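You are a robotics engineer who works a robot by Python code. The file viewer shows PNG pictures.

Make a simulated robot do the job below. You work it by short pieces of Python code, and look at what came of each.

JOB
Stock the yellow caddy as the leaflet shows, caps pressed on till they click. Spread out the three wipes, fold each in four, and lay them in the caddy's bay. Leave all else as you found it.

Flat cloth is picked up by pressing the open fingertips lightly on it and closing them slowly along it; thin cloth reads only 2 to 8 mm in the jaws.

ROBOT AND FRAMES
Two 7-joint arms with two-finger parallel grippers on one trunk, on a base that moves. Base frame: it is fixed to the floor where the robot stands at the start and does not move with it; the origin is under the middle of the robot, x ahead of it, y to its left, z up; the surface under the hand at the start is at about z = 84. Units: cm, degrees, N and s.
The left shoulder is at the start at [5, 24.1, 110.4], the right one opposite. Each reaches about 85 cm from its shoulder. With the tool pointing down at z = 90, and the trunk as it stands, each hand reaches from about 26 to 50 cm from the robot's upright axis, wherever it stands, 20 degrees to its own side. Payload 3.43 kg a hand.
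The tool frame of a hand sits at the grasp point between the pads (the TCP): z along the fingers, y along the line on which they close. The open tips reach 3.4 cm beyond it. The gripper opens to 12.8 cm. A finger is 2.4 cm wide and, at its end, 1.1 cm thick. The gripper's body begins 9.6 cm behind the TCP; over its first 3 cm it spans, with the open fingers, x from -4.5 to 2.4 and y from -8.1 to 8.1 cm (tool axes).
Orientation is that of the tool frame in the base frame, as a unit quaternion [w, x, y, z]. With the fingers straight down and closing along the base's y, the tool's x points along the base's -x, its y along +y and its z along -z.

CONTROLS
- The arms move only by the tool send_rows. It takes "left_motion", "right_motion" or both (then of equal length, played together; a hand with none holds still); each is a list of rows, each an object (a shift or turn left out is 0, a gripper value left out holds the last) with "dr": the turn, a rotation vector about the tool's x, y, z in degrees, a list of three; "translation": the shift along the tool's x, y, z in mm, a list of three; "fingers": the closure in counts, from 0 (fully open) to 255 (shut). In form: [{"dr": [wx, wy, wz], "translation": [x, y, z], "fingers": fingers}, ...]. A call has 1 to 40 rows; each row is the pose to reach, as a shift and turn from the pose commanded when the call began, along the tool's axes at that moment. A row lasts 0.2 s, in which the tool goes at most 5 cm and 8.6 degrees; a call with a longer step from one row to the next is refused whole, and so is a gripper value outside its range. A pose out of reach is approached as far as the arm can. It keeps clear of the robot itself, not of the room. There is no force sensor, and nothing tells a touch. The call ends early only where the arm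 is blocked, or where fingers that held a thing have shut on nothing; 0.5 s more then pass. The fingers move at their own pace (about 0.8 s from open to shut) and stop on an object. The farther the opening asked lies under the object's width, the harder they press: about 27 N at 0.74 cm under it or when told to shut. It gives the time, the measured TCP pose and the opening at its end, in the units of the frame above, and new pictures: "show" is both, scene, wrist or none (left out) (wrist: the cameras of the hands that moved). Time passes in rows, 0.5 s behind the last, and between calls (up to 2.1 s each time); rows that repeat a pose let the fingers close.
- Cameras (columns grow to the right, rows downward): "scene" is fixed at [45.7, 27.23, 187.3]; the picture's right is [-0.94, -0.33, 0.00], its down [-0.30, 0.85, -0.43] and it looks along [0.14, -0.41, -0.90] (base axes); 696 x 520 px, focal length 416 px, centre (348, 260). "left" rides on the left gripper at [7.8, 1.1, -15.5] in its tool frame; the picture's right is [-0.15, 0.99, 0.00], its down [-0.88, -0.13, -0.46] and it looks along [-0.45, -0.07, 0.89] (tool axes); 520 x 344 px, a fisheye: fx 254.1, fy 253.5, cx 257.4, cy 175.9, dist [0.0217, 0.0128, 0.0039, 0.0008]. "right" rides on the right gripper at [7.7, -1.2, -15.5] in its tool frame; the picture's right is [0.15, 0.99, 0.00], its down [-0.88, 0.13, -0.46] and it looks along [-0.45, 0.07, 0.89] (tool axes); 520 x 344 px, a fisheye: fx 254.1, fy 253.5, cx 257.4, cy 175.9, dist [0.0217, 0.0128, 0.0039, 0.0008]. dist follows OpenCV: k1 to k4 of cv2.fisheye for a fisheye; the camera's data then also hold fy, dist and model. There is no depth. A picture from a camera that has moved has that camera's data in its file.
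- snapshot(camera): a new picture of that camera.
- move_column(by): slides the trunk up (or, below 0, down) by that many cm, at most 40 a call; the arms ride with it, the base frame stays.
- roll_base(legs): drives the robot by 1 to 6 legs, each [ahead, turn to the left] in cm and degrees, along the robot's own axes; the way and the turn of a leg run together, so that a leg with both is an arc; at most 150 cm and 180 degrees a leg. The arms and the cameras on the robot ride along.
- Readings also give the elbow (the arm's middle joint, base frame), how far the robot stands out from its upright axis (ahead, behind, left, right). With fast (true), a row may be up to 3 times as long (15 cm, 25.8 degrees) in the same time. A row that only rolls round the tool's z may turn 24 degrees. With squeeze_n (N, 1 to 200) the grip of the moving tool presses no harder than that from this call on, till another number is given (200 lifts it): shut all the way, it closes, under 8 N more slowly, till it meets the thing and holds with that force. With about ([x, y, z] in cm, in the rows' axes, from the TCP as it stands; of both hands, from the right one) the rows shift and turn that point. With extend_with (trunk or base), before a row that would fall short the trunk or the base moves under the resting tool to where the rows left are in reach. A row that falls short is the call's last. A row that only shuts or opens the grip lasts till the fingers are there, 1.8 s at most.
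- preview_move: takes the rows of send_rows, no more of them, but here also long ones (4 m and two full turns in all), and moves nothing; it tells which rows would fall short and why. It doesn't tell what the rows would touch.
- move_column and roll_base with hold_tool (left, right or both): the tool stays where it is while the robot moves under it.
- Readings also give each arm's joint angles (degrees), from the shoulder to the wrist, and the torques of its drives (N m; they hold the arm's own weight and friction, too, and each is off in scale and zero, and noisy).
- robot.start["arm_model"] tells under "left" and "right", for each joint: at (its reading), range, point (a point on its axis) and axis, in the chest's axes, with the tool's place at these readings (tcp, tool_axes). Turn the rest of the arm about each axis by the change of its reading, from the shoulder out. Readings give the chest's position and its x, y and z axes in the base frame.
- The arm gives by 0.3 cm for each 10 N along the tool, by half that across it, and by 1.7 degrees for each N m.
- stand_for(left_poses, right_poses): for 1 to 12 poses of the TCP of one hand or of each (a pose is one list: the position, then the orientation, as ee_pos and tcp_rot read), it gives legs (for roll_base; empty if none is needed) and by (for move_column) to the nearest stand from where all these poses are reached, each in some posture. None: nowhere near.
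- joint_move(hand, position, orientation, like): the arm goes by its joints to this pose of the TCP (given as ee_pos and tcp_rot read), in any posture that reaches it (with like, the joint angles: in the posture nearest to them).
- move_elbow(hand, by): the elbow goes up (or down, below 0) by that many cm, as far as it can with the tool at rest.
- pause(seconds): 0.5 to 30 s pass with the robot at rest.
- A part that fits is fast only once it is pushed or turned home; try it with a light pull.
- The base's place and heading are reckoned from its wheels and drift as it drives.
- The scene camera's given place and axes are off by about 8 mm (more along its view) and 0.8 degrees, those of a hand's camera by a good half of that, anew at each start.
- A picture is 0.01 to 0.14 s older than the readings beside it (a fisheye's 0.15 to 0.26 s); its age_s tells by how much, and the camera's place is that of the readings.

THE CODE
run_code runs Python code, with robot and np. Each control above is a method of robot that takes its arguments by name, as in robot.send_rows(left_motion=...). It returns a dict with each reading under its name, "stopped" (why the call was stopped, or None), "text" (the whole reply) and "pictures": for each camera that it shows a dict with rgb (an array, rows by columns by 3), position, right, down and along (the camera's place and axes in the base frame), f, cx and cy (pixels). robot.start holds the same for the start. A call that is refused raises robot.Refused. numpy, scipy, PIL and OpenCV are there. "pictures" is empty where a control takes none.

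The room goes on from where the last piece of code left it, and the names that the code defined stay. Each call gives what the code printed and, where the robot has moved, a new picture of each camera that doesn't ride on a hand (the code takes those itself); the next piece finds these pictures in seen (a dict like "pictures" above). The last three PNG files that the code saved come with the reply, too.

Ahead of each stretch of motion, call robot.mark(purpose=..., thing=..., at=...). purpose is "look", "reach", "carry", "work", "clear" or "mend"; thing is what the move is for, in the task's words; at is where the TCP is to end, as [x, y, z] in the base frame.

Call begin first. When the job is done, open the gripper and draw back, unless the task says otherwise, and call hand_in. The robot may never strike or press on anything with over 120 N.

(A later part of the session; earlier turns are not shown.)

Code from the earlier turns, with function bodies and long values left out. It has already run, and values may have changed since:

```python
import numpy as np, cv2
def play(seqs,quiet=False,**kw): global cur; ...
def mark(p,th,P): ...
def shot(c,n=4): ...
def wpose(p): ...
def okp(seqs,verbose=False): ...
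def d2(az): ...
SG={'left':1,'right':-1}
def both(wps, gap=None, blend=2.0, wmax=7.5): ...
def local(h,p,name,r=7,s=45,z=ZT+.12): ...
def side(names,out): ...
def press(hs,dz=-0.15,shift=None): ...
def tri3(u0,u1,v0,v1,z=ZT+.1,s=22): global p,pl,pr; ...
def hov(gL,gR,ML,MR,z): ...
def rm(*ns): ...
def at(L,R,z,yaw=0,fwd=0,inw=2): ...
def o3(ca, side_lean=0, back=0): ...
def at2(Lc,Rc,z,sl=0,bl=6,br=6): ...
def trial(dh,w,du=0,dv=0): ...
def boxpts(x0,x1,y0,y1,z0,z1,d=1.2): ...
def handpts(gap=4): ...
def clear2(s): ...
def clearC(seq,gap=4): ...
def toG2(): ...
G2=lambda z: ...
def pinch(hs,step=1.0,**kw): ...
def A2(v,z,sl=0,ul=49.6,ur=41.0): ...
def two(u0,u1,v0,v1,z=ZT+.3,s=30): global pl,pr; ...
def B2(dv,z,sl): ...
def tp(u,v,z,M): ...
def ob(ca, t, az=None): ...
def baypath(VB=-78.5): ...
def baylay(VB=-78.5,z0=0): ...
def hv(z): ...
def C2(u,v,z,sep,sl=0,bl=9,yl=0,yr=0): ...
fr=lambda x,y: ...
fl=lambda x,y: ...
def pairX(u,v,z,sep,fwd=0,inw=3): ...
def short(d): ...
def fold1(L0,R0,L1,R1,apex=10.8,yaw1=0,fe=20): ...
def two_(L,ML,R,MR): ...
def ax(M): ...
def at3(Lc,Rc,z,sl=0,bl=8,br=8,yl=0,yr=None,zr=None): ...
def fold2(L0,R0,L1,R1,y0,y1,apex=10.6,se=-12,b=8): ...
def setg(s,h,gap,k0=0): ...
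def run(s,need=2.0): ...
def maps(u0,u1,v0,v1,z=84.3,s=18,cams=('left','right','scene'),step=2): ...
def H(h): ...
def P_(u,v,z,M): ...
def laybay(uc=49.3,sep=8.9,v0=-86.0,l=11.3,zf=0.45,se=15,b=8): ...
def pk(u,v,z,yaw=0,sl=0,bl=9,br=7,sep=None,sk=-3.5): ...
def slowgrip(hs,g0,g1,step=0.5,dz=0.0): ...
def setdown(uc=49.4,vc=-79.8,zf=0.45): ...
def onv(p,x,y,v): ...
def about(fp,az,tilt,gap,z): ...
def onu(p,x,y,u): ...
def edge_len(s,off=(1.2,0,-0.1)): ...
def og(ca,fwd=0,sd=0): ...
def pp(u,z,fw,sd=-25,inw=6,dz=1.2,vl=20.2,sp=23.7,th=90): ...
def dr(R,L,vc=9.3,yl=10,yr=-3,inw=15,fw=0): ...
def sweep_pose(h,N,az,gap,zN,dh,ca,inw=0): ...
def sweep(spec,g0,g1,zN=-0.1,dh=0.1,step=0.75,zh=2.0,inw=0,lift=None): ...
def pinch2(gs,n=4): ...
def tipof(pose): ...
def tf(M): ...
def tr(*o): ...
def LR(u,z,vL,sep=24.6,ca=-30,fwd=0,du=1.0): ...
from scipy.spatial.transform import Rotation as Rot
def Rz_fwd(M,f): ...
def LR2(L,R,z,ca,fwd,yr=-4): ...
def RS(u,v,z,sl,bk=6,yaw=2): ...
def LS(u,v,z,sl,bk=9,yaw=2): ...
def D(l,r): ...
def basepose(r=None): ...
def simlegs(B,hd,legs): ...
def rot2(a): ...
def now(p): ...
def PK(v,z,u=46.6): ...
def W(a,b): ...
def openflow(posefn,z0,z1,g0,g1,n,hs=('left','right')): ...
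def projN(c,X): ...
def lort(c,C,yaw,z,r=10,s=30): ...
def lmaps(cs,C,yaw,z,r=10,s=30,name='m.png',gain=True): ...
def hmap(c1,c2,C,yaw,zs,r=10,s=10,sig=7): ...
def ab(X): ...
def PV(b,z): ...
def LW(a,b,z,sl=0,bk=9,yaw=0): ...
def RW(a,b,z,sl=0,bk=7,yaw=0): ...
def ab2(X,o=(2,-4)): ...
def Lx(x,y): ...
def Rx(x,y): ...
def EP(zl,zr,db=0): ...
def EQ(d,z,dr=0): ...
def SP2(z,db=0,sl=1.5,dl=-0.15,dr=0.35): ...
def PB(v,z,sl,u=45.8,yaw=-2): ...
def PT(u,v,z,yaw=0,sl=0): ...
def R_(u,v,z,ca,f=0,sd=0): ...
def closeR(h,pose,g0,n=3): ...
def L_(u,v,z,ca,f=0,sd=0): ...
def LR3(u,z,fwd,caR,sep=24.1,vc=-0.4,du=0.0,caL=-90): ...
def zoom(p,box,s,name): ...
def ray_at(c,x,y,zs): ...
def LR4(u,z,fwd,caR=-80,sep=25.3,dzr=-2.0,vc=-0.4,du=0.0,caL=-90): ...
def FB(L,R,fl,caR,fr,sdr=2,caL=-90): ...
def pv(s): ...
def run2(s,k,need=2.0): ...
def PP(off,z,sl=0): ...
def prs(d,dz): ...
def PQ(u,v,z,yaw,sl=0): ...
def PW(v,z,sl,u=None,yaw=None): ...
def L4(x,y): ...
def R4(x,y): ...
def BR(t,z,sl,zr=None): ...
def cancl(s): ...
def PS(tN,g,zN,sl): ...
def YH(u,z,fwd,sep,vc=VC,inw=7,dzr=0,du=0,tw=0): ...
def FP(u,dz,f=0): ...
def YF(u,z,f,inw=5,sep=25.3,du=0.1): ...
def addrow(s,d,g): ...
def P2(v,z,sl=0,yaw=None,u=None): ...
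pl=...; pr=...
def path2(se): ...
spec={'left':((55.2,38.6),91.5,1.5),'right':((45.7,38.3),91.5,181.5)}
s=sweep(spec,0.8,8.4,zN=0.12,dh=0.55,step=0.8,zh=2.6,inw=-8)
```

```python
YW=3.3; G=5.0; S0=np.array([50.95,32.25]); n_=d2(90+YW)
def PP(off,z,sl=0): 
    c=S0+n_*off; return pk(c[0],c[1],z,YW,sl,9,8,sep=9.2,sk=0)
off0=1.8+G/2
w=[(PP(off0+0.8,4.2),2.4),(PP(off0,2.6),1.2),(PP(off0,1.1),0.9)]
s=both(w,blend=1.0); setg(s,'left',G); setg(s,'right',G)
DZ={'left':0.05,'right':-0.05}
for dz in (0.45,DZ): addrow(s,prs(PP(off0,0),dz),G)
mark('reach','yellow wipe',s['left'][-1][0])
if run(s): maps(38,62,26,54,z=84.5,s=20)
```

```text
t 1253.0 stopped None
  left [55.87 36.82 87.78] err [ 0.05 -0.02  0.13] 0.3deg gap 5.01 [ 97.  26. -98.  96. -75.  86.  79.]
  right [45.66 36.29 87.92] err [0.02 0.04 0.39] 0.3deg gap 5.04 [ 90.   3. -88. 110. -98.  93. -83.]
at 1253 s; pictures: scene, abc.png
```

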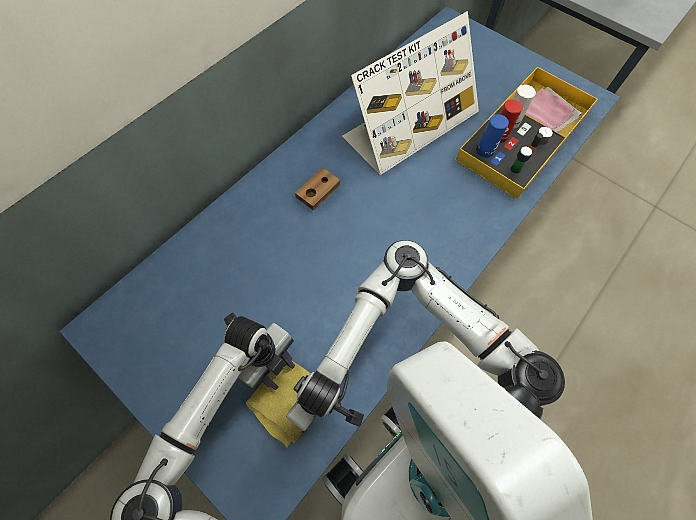

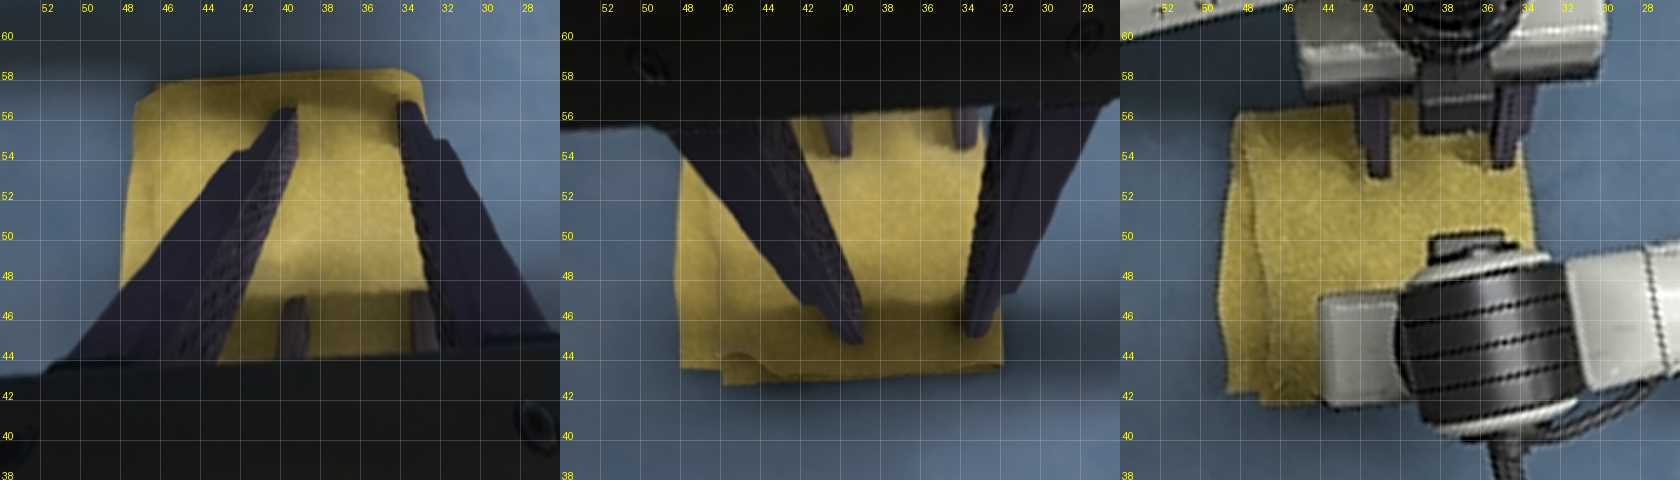

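```python
DZ={'left':-0.17,'right':-0.03}
s={h:[] for h in SG}
addrow(s,prs(PP(off0+0.01,0),DZ),G)
for i,g in enumerate([4.3,3.6,2.9,2.2,1.5,0.8,0,0]):
    addrow(s,prs(PP(1.8+G-max(g,0.7)/2+0.01*i,0),DZ),g)
if okp(s):
    try: play(s)
    except RuntimeError as e: print(e)
    maps(38,62,26,54,z=84.5,s=20)
    zoom(pl,(130,60,400,220),4,'a.png'); zoom(pr,(130,60,400,220),4,'b.png')
```

```text
t 1259.7 stopped None
  left [55.64 38.86 87.8 ] err [-0.06 -0.2   0.37] 0.5deg gap 0.62 [ 97.  30. -98.  98. -75.  86.  78.]
  right [45.55 38.51 87.87] err [0.04 0.04 0.32] 0.1deg gap 0.2 [ 90.  -1. -88. 107. -98.  93. -83.]
at 1260 s; pictures: scene, abc.png, a.png, b.png
```

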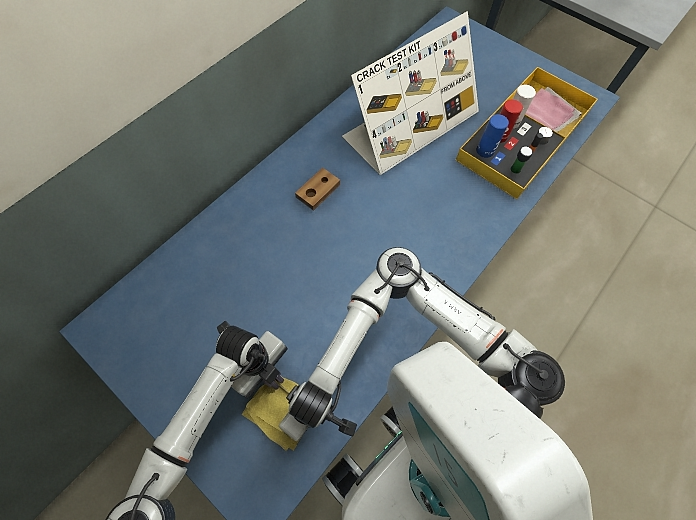

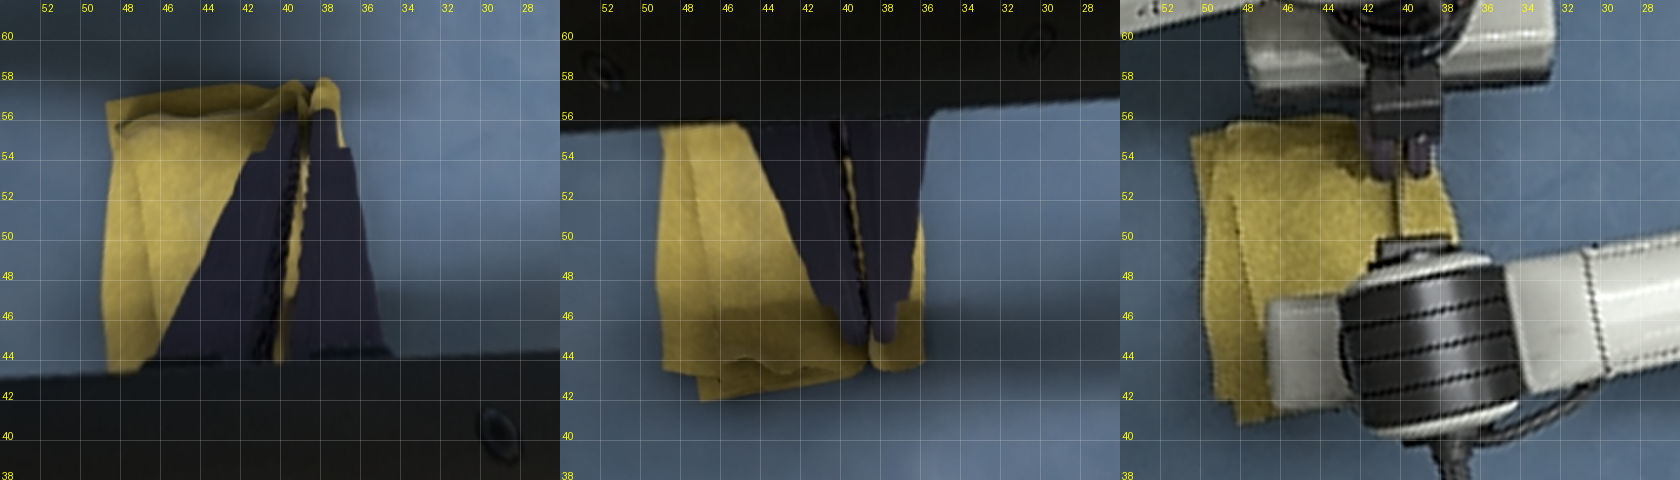

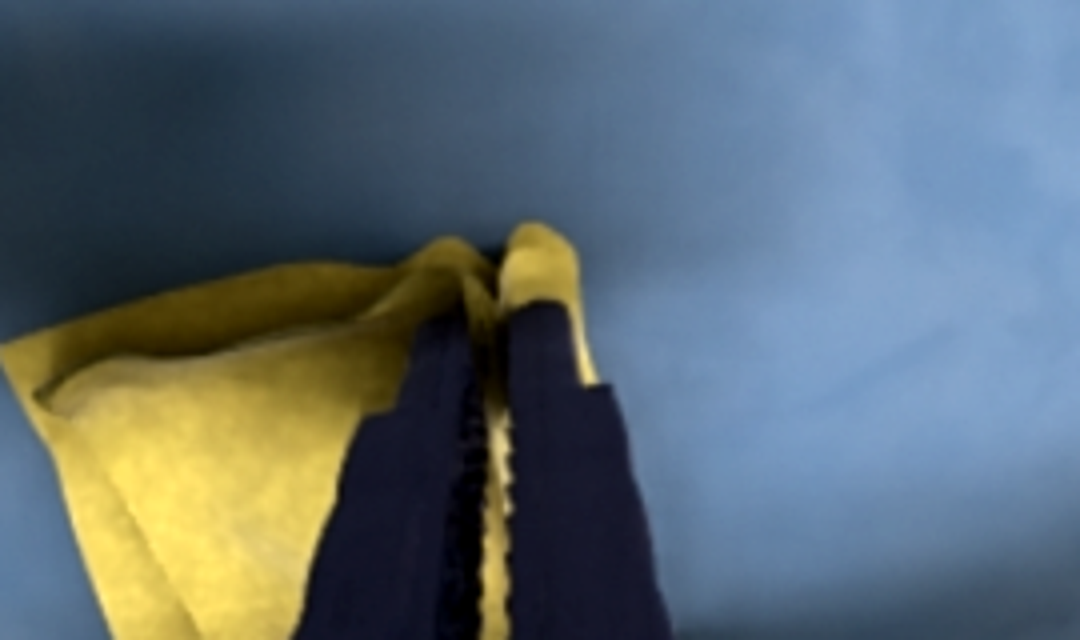

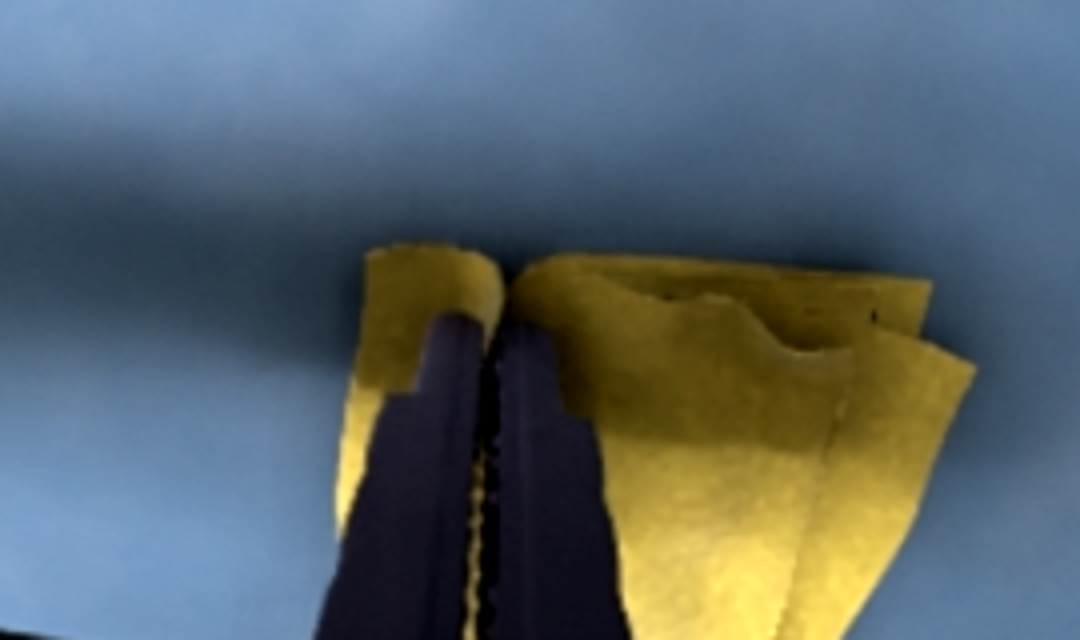

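```python
o1=1.8+G-0.3
w=[(PP(o1+0.2,2.0),1.0),(PP(o1+0.7,4.5),1.3)]
mark('carry','yellow wipe',w[-1][0]['left'][0])
if run(both(w)):
    pl,pr,ps=shot('left'),shot('right'),shot('scene')
    zoom(pl,(150,50,350,200),5,'a.png'); zoom(pr,(190,50,390,200),5,'b.png'); zoom(ps,(225,360,325,460),9,'c.png')
```

```text
t 1261.2 stopped None
  left [55.72 39.76 91.97] err [0.06 0.03 0.06] 0.2deg gap 0.48 [101.  31. -95.  99. -72.  91.  78.]
  right [45.46 39.16 91.94] err [-0.01  0.02  0.02] 0.3deg gap 0.2 [ 94.  -2. -84. 105. -93.  96. -84.]
at 1261 s; pictures: scene, a.png, b.png, c.png
```

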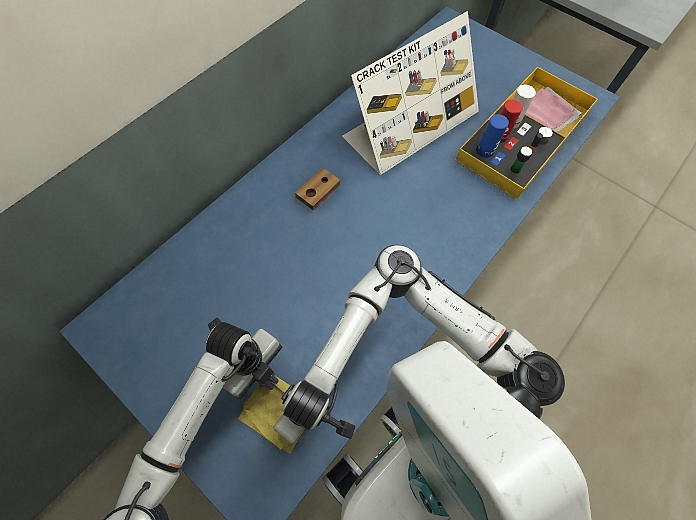

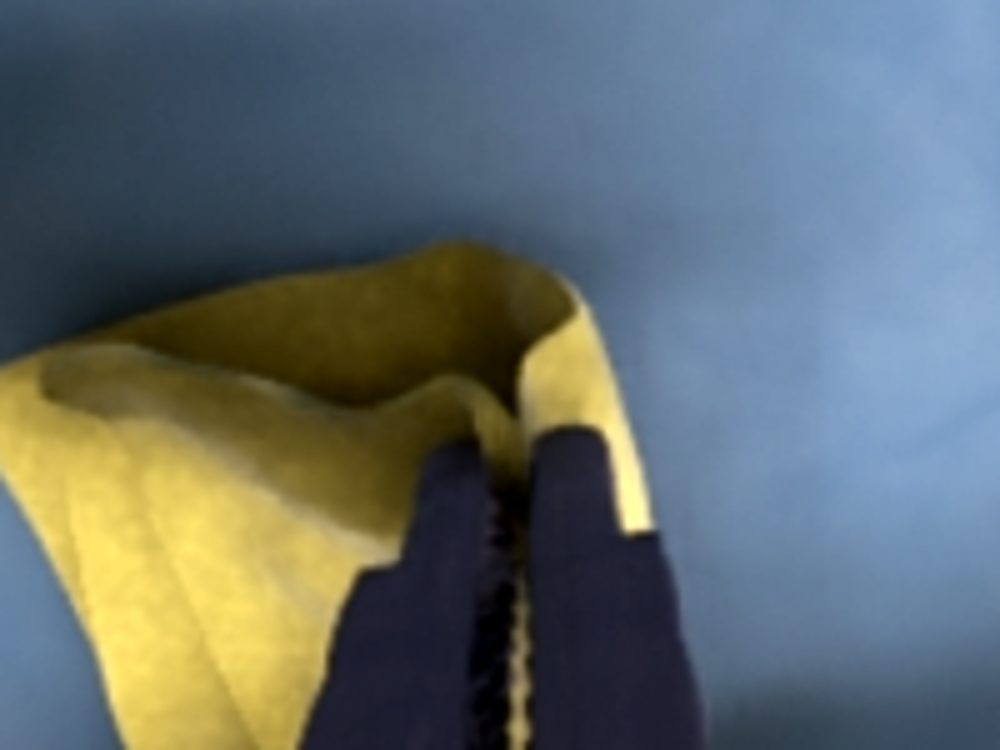

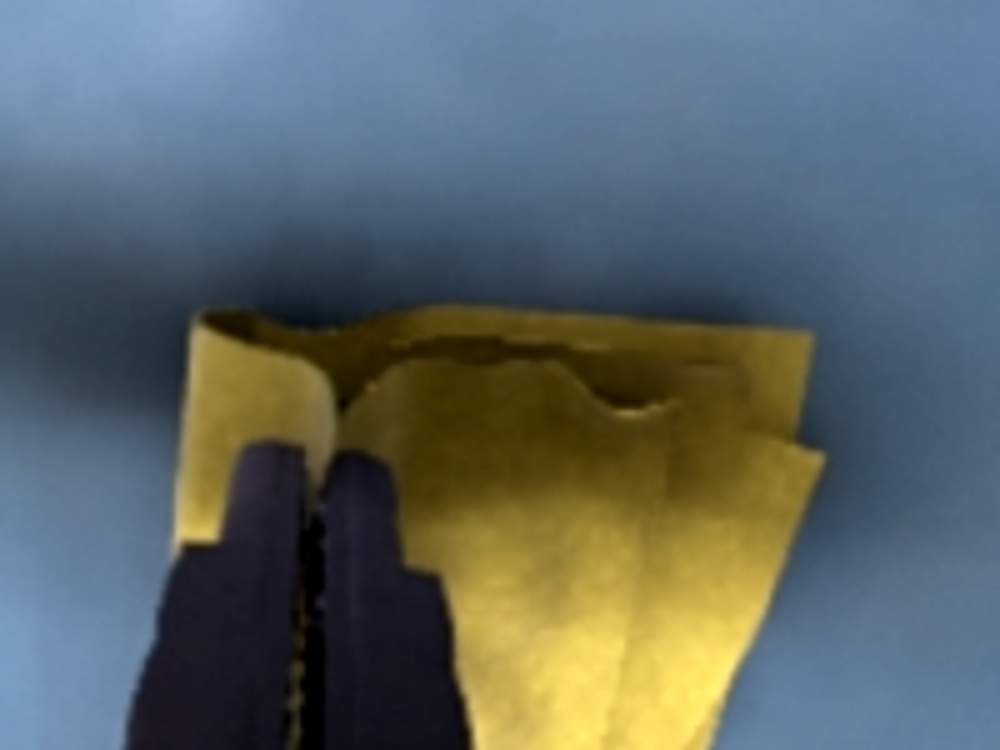

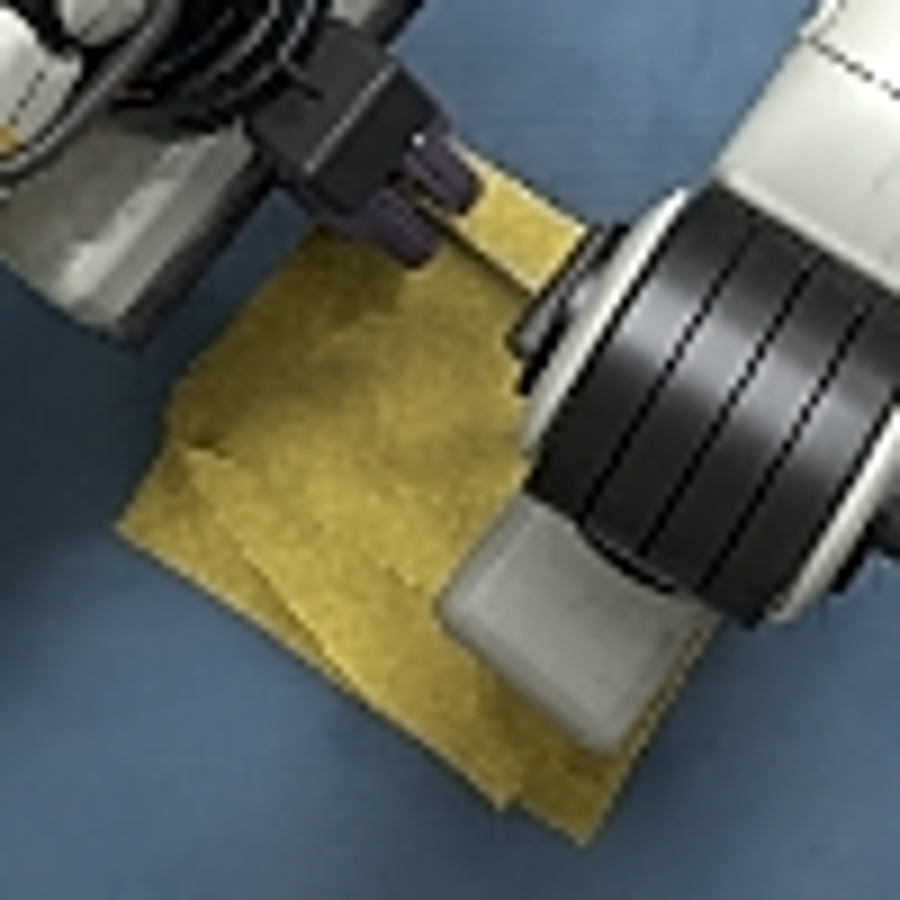

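```python
s=both([(PP(o1+0.2,2.0),1.2),(PP(o1,1.0),0.8)],blend=0.8)
addrow(s,prs(PP(o1,0),0.3),0); addrow(s,prs(PP(o1+0.01,0),DZ),0)
gs=[0.6,1.3,2.0,2.7,3.4,4.1,4.8,5.4,5.4]
for i,g in enumerate(gs[1:]):
    addrow(s,prs(PP(1.8+5.0-gs[i]/2+0.005*i,0),DZ),g)
for z in (1.2,2.6,4.0): addrow(s,PP(1.8+5.0-5.4/2+0.3*(z>2),z),5.4 if z<2 else 6.0)
mark('mend','yellow wipe',s['left'][-1][0])
if run(s):
    maps(38,62,26,54,z=84.5,s=20)
    zoom(pl,(100,40,400,220),4,'a.png'); zoom(pr,(130,40,430,220),4,'b.png')
```

```text
t 1265.6 stopped None
  left [55.81 36.94 91.44] err [-0.01  0.01  0.03] 0.2deg gap 5.99 [100.  26. -95.  95. -72.  91.  80.]
  right [45.66 36.35 91.43] err [0.03 0.   0.01] 0.1deg gap 5.99 [ 94.   3. -84. 110. -93.  95. -84.]
at 1266 s; pictures: scene, abc.png, a.png, b.png
```

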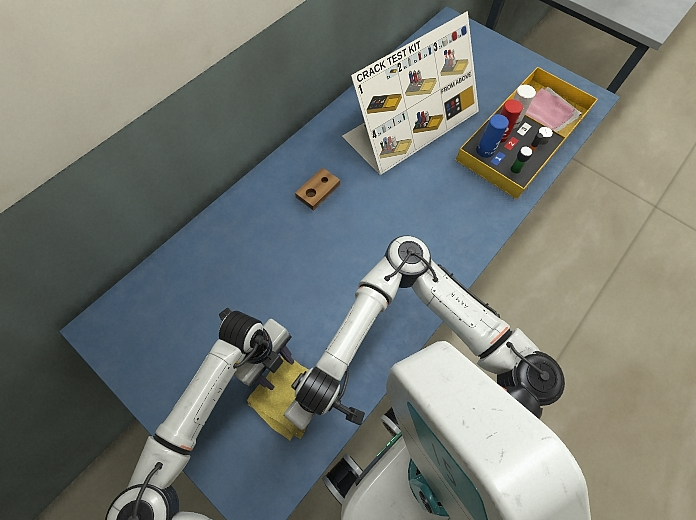

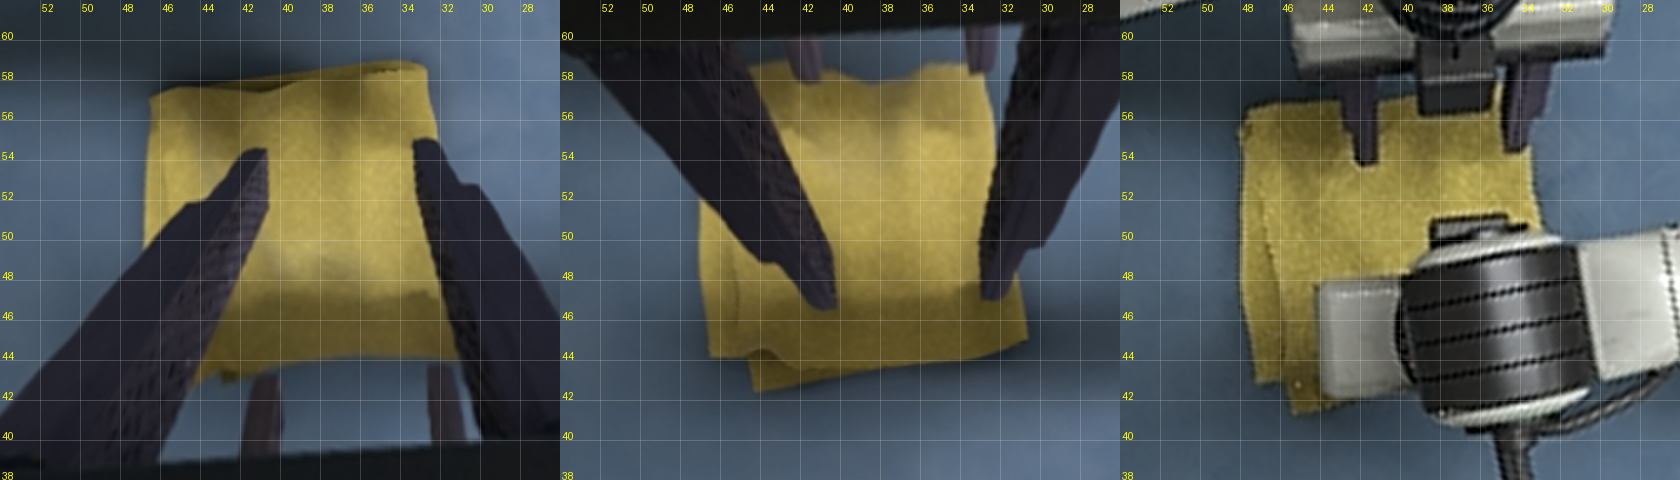

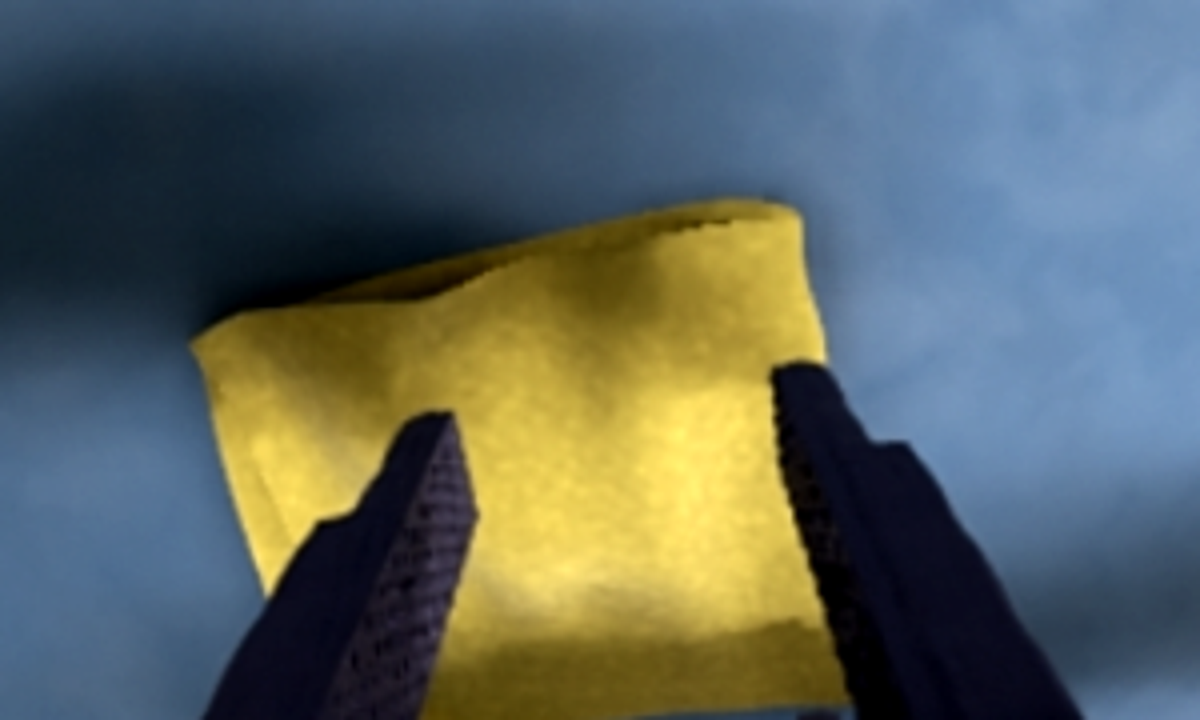

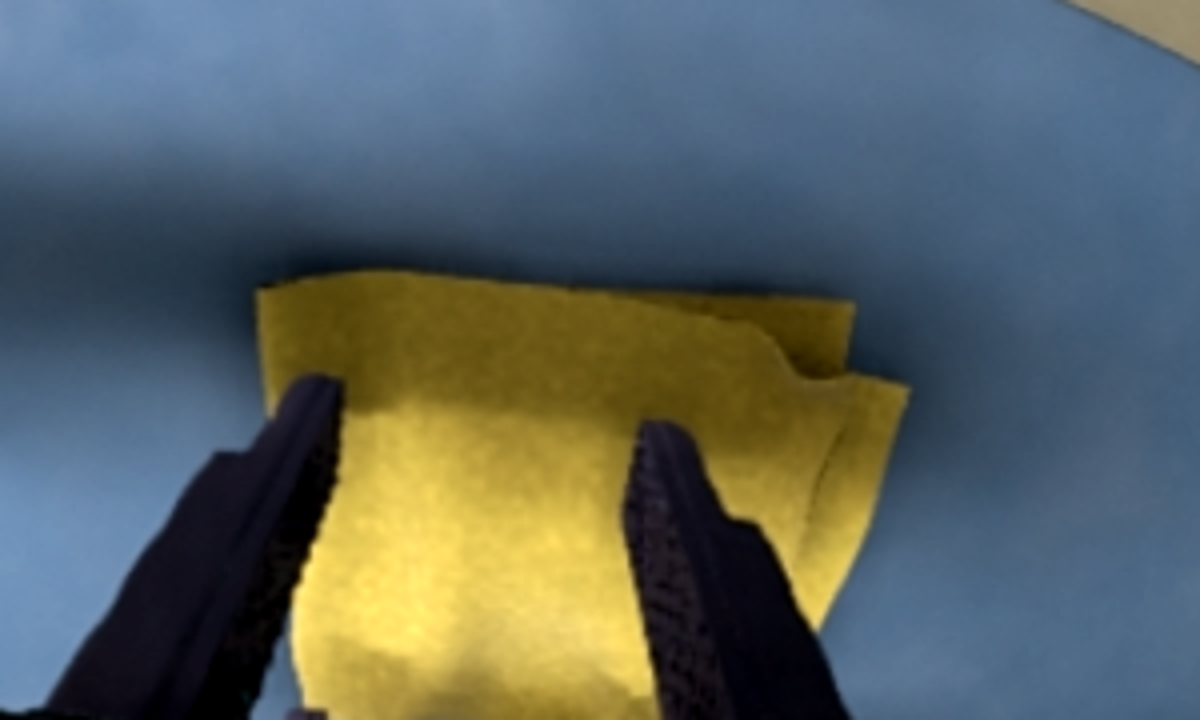

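```python
YW=7.5; G=6.3; S0=np.array([51.7,31.7]); n_=d2(90+YW)
off0=1.8+G/2
w=[(PP(off0,2.6),1.2),(PP(off0,1.1),0.9)]
s=both(w,blend=0.8); setg(s,'left',G); setg(s,'right',G)
DZ={'left':-0.17,'right':-0.03}
for dz in (0.4,DZ): addrow(s,prs(PP(off0,0),dz),G)
mark('reach','yellow wipe',s['left'][-1][0])
if run(s): maps(38,62,26,54,z=84.5,s=20)
```

```text
t 1267.2 stopped None
  left [56.17 37.23 87.78] err [ 0.03 -0.05  0.35] 0.5deg gap 6.3 [ 97.  27. -98.  96. -75.  86.  82.]
  right [45.99 35.92 87.89] err [-0.04 -0.02  0.34] 0.4deg gap 6.3 [ 90.   4. -89. 111. -98.  92. -89.]
at 1267 s; pictures: scene, abc.png
```

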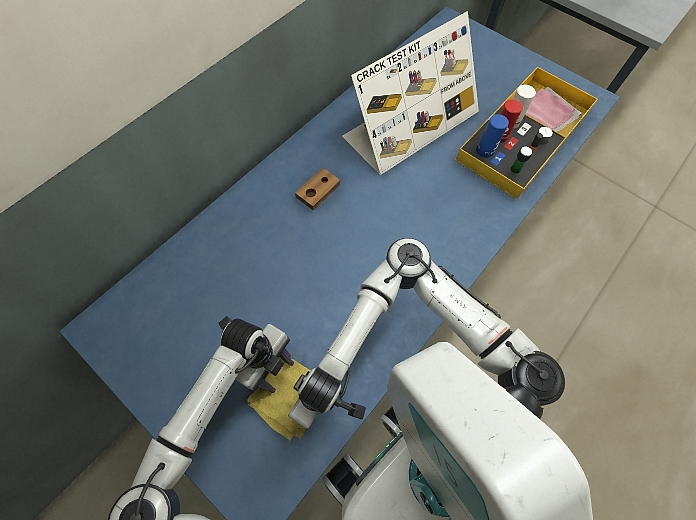

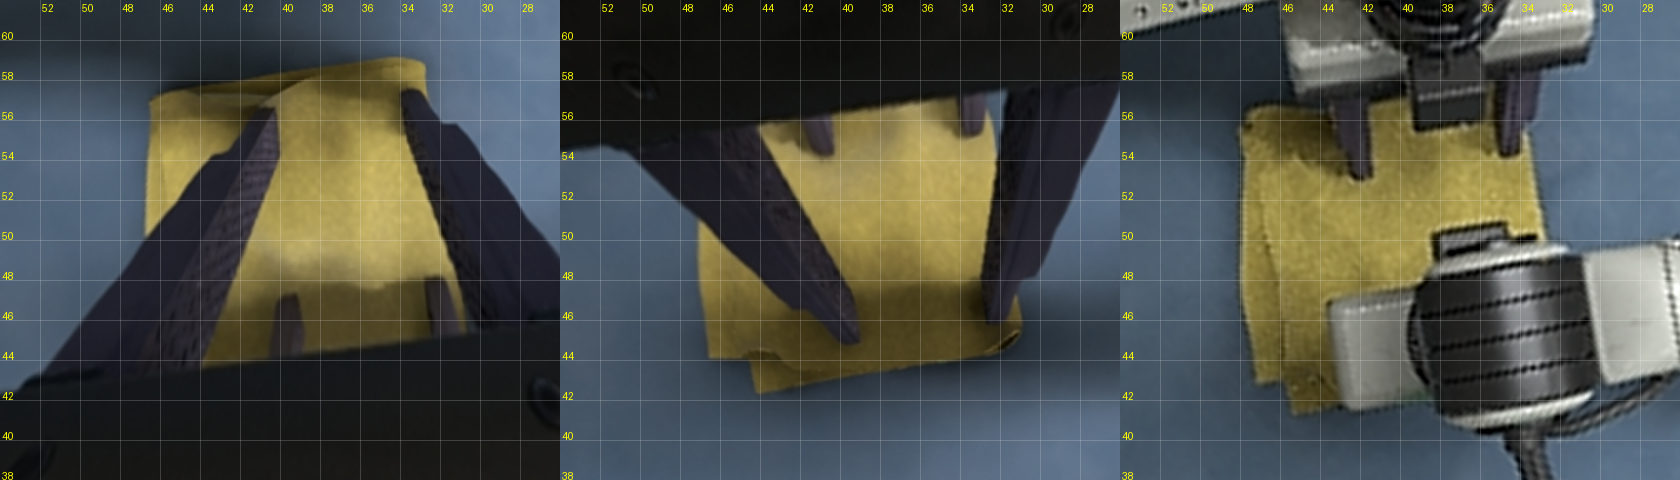

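```python
s={h:[] for h in SG}
st=0.6; n=int(round((G-0.7)/st))
for i in range(0,n+1):
    gp=max(G-st*max(i-0.5,0),0.7); gc=G-st*(i+1)
    addrow(s,prs(PP(1.8+G-gp/2+0.004*i,0),DZ),gc if gc>0.75 else 0)
addrow(s,prs(PP(1.8+G-0.35,0),DZ),0)
print(len(s['left']))
if okp(s):
    try: play(s)
    except RuntimeError as e: print(e)
    maps(38,62,26,54,z=84.5,s=20)
    zoom(pl,(130,60,400,220),4,'a.png'); zoom(pr,(130,60,400,220),4,'b.png')
```

```text
11
t 1270.3 stopped None
  left [55.77 39.91 87.83] err [-0.01 -0.14  0.4 ] 0.5deg gap 0.36 [ 97.  32. -98. 100. -76.  86.  82.]
  right [45.74 38.67 87.84] err [ 0.08 -0.05  0.29] 0.4deg gap 1.18 [ 90.  -0. -89. 107. -98.  92. -87.]
at 1270 s; pictures: scene, abc.png, a.png, b.png
```

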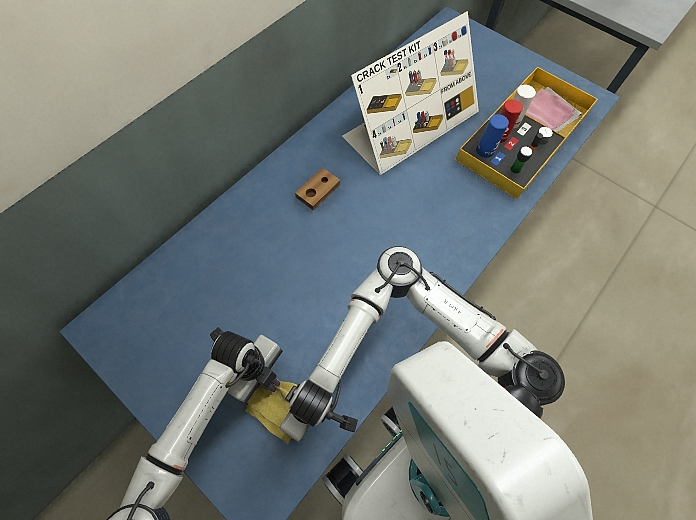

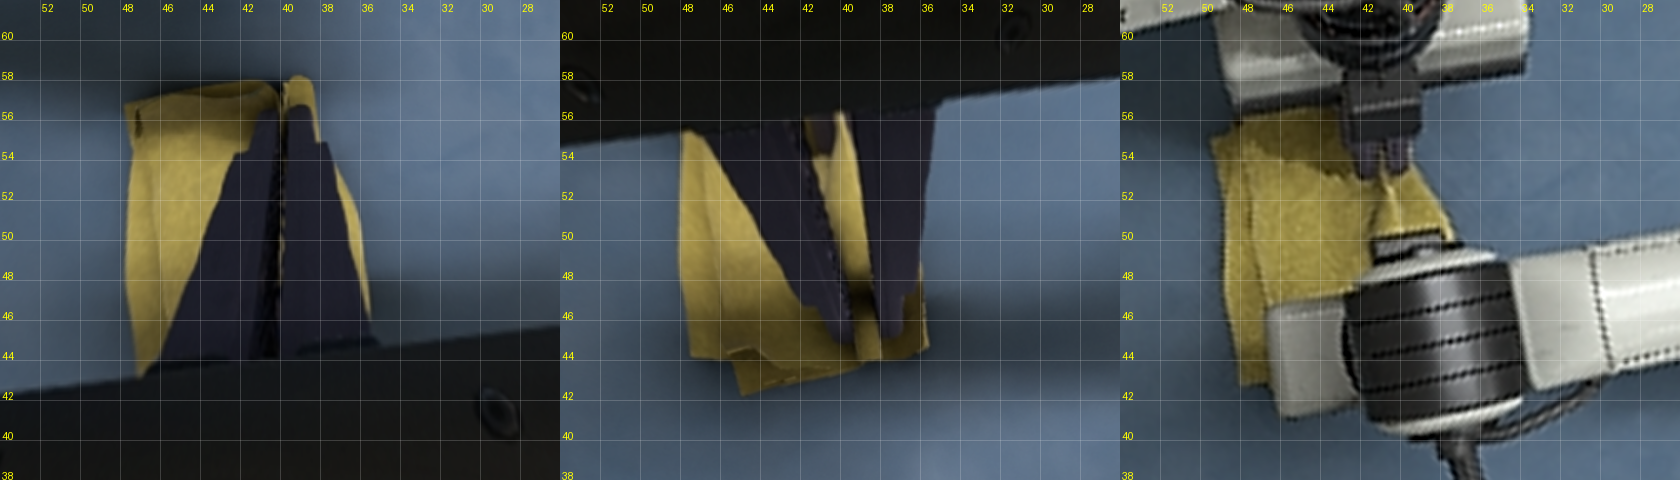

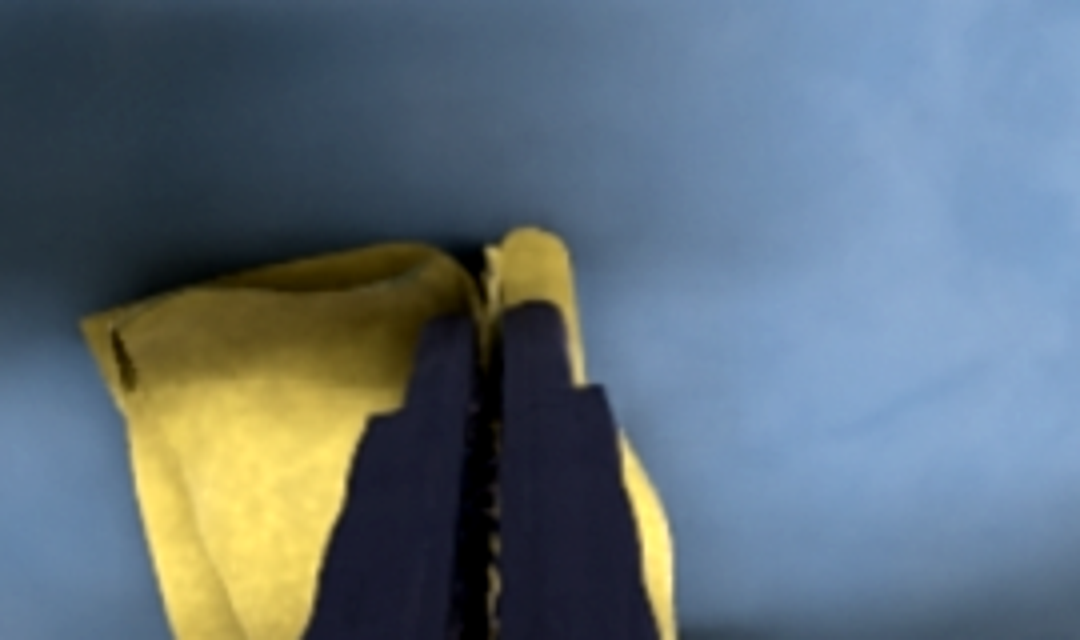

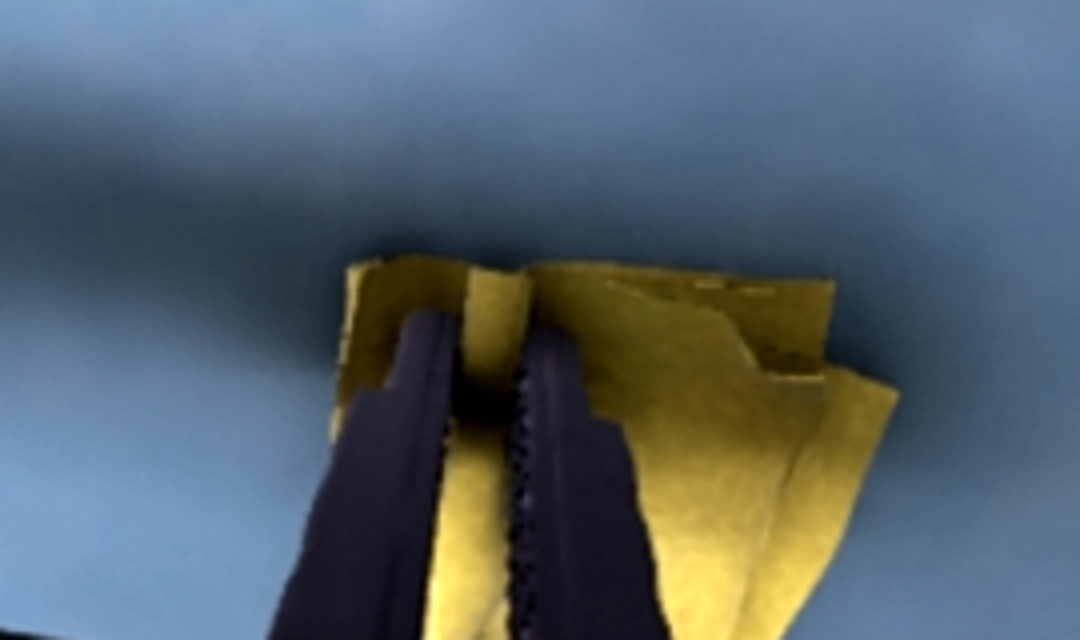

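```python
o1=1.8+G-0.35
w=[(PP(o1+0.2,2.0),1.0),(PP(o1+0.7,4.5),1.3)]
mark('carry','yellow wipe',w[-1][0]['left'][0])
if run(both(w)):
    pl,pr,ps=shot('left'),shot('right'),shot('scene')
    zoom(pl,(150,50,350,200),5,'a.png'); zoom(pr,(190,50,390,200),5,'b.png')
```

```text
t 1271.8 stopped None
  left [55.69 40.79 91.93] err [0.01 0.05 0.02] 0.4deg gap 0.34 [101.  33. -95. 100. -72.  90.  81.]
  right [45.55 39.46 91.9 ] err [-0.02  0.04 -0.02] 0.3deg gap 1.18 [ 94.  -2. -84. 105. -93.  95. -88.]
at 1272 s; pictures: scene, a.png, b.png
```

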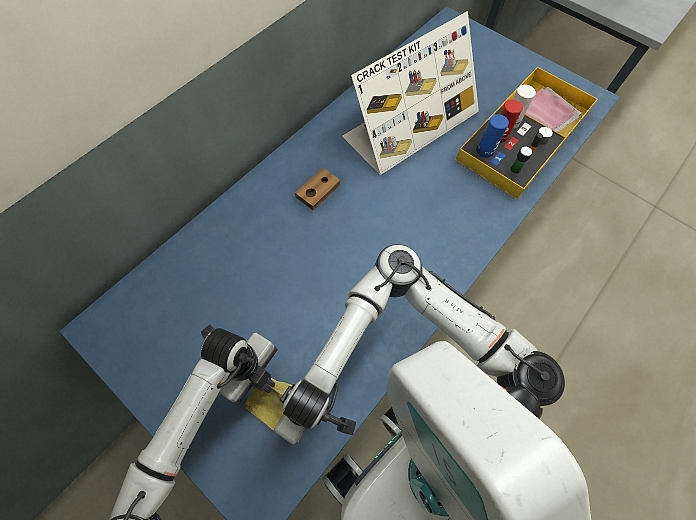

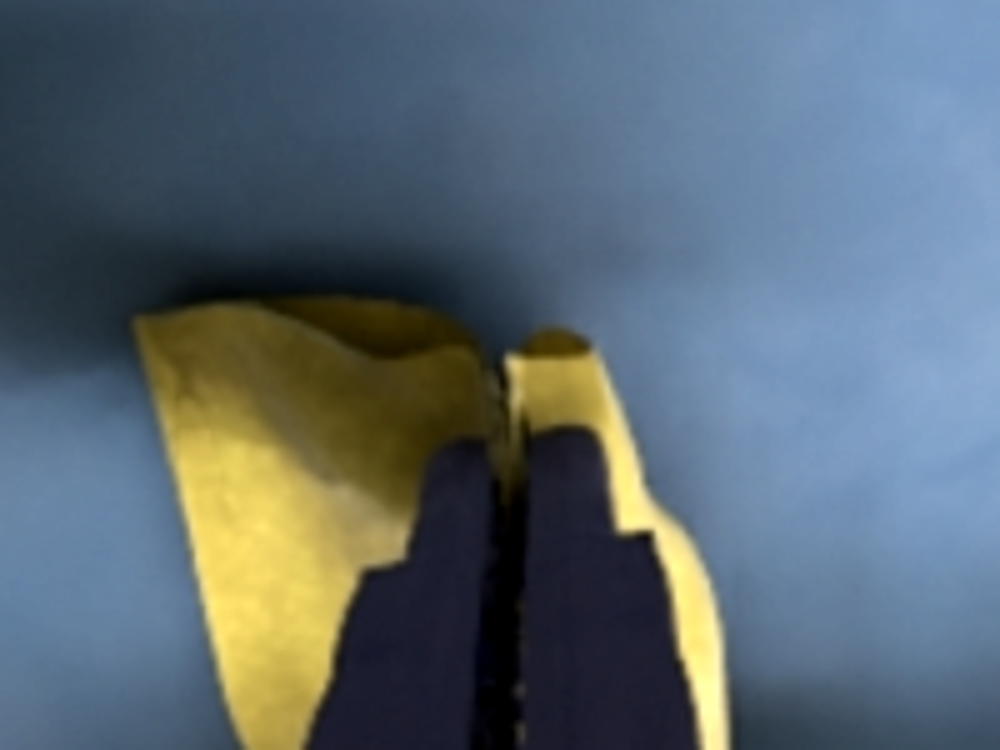

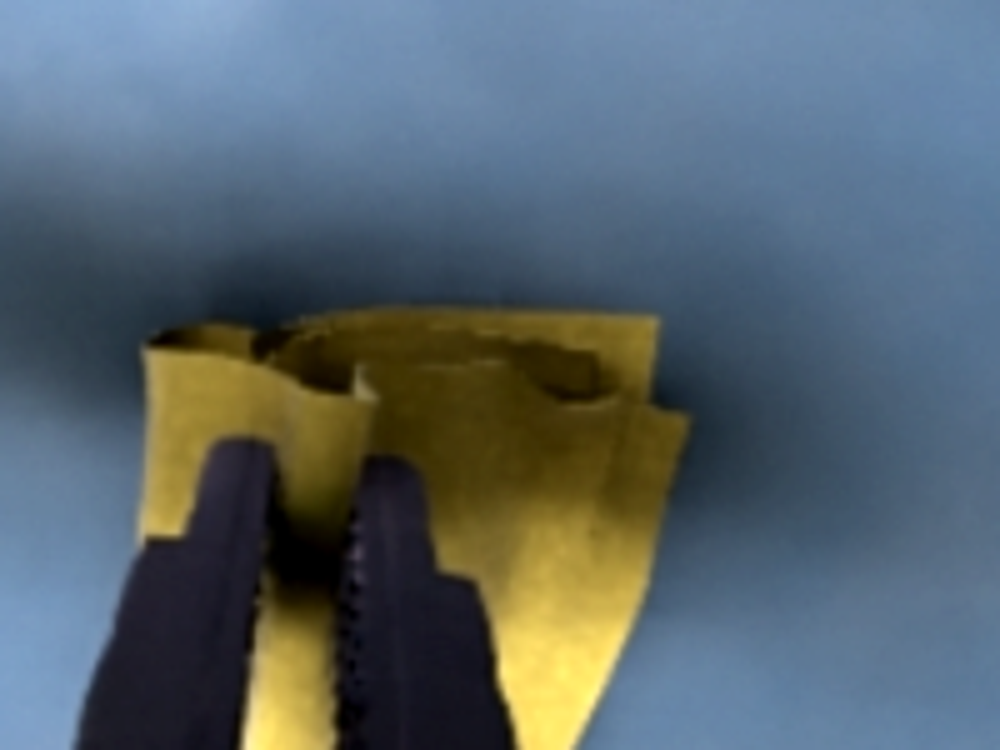

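```python
s=both([(PP(o1+0.2,2.0),1.2),(PP(o1,1.0),0.8)],blend=0.8)
addrow(s,prs(PP(o1,0),0.3),0)
d0=prs(PP(o1,0),{'left':0.1,'right':-0.03}); addrow(s,d0,0)
def rolled(d,h,a):
    e=dict(d); P,M=d[h]; e[h]=(P,M@Rot.from_rotvec([0,0,np.radians(a)]).as_matrix()); return e
for a in (4,8,4,-2,-8,-4,0): addrow(s,rolled(d0,'right',a),0)
mark('mend','yellow wipe',s['right'][-1][0])
print(clear2(s).min())
if run(s):
    pl,pr=shot('left'),shot('right')
    zoom(pl,(150,50,350,200),5,'a.png'); zoom(pr,(190,50,390,200),5,'b.png')
```

```text
3.1
t 1275.1 stopped None
  left [55.76 40.04 87.86] err [-0.02 -0.02  0.16] 0.4deg gap 0.34 [ 97.  32. -98. 100. -76.  86.  82.]
  right [45.64 38.78 87.82] err [-0.02  0.06  0.27] 0.3deg gap 1.18 [ 90.  -1. -88. 107. -97.  92. -88.]
at 1275 s; pictures: scene, a.png, b.png
```

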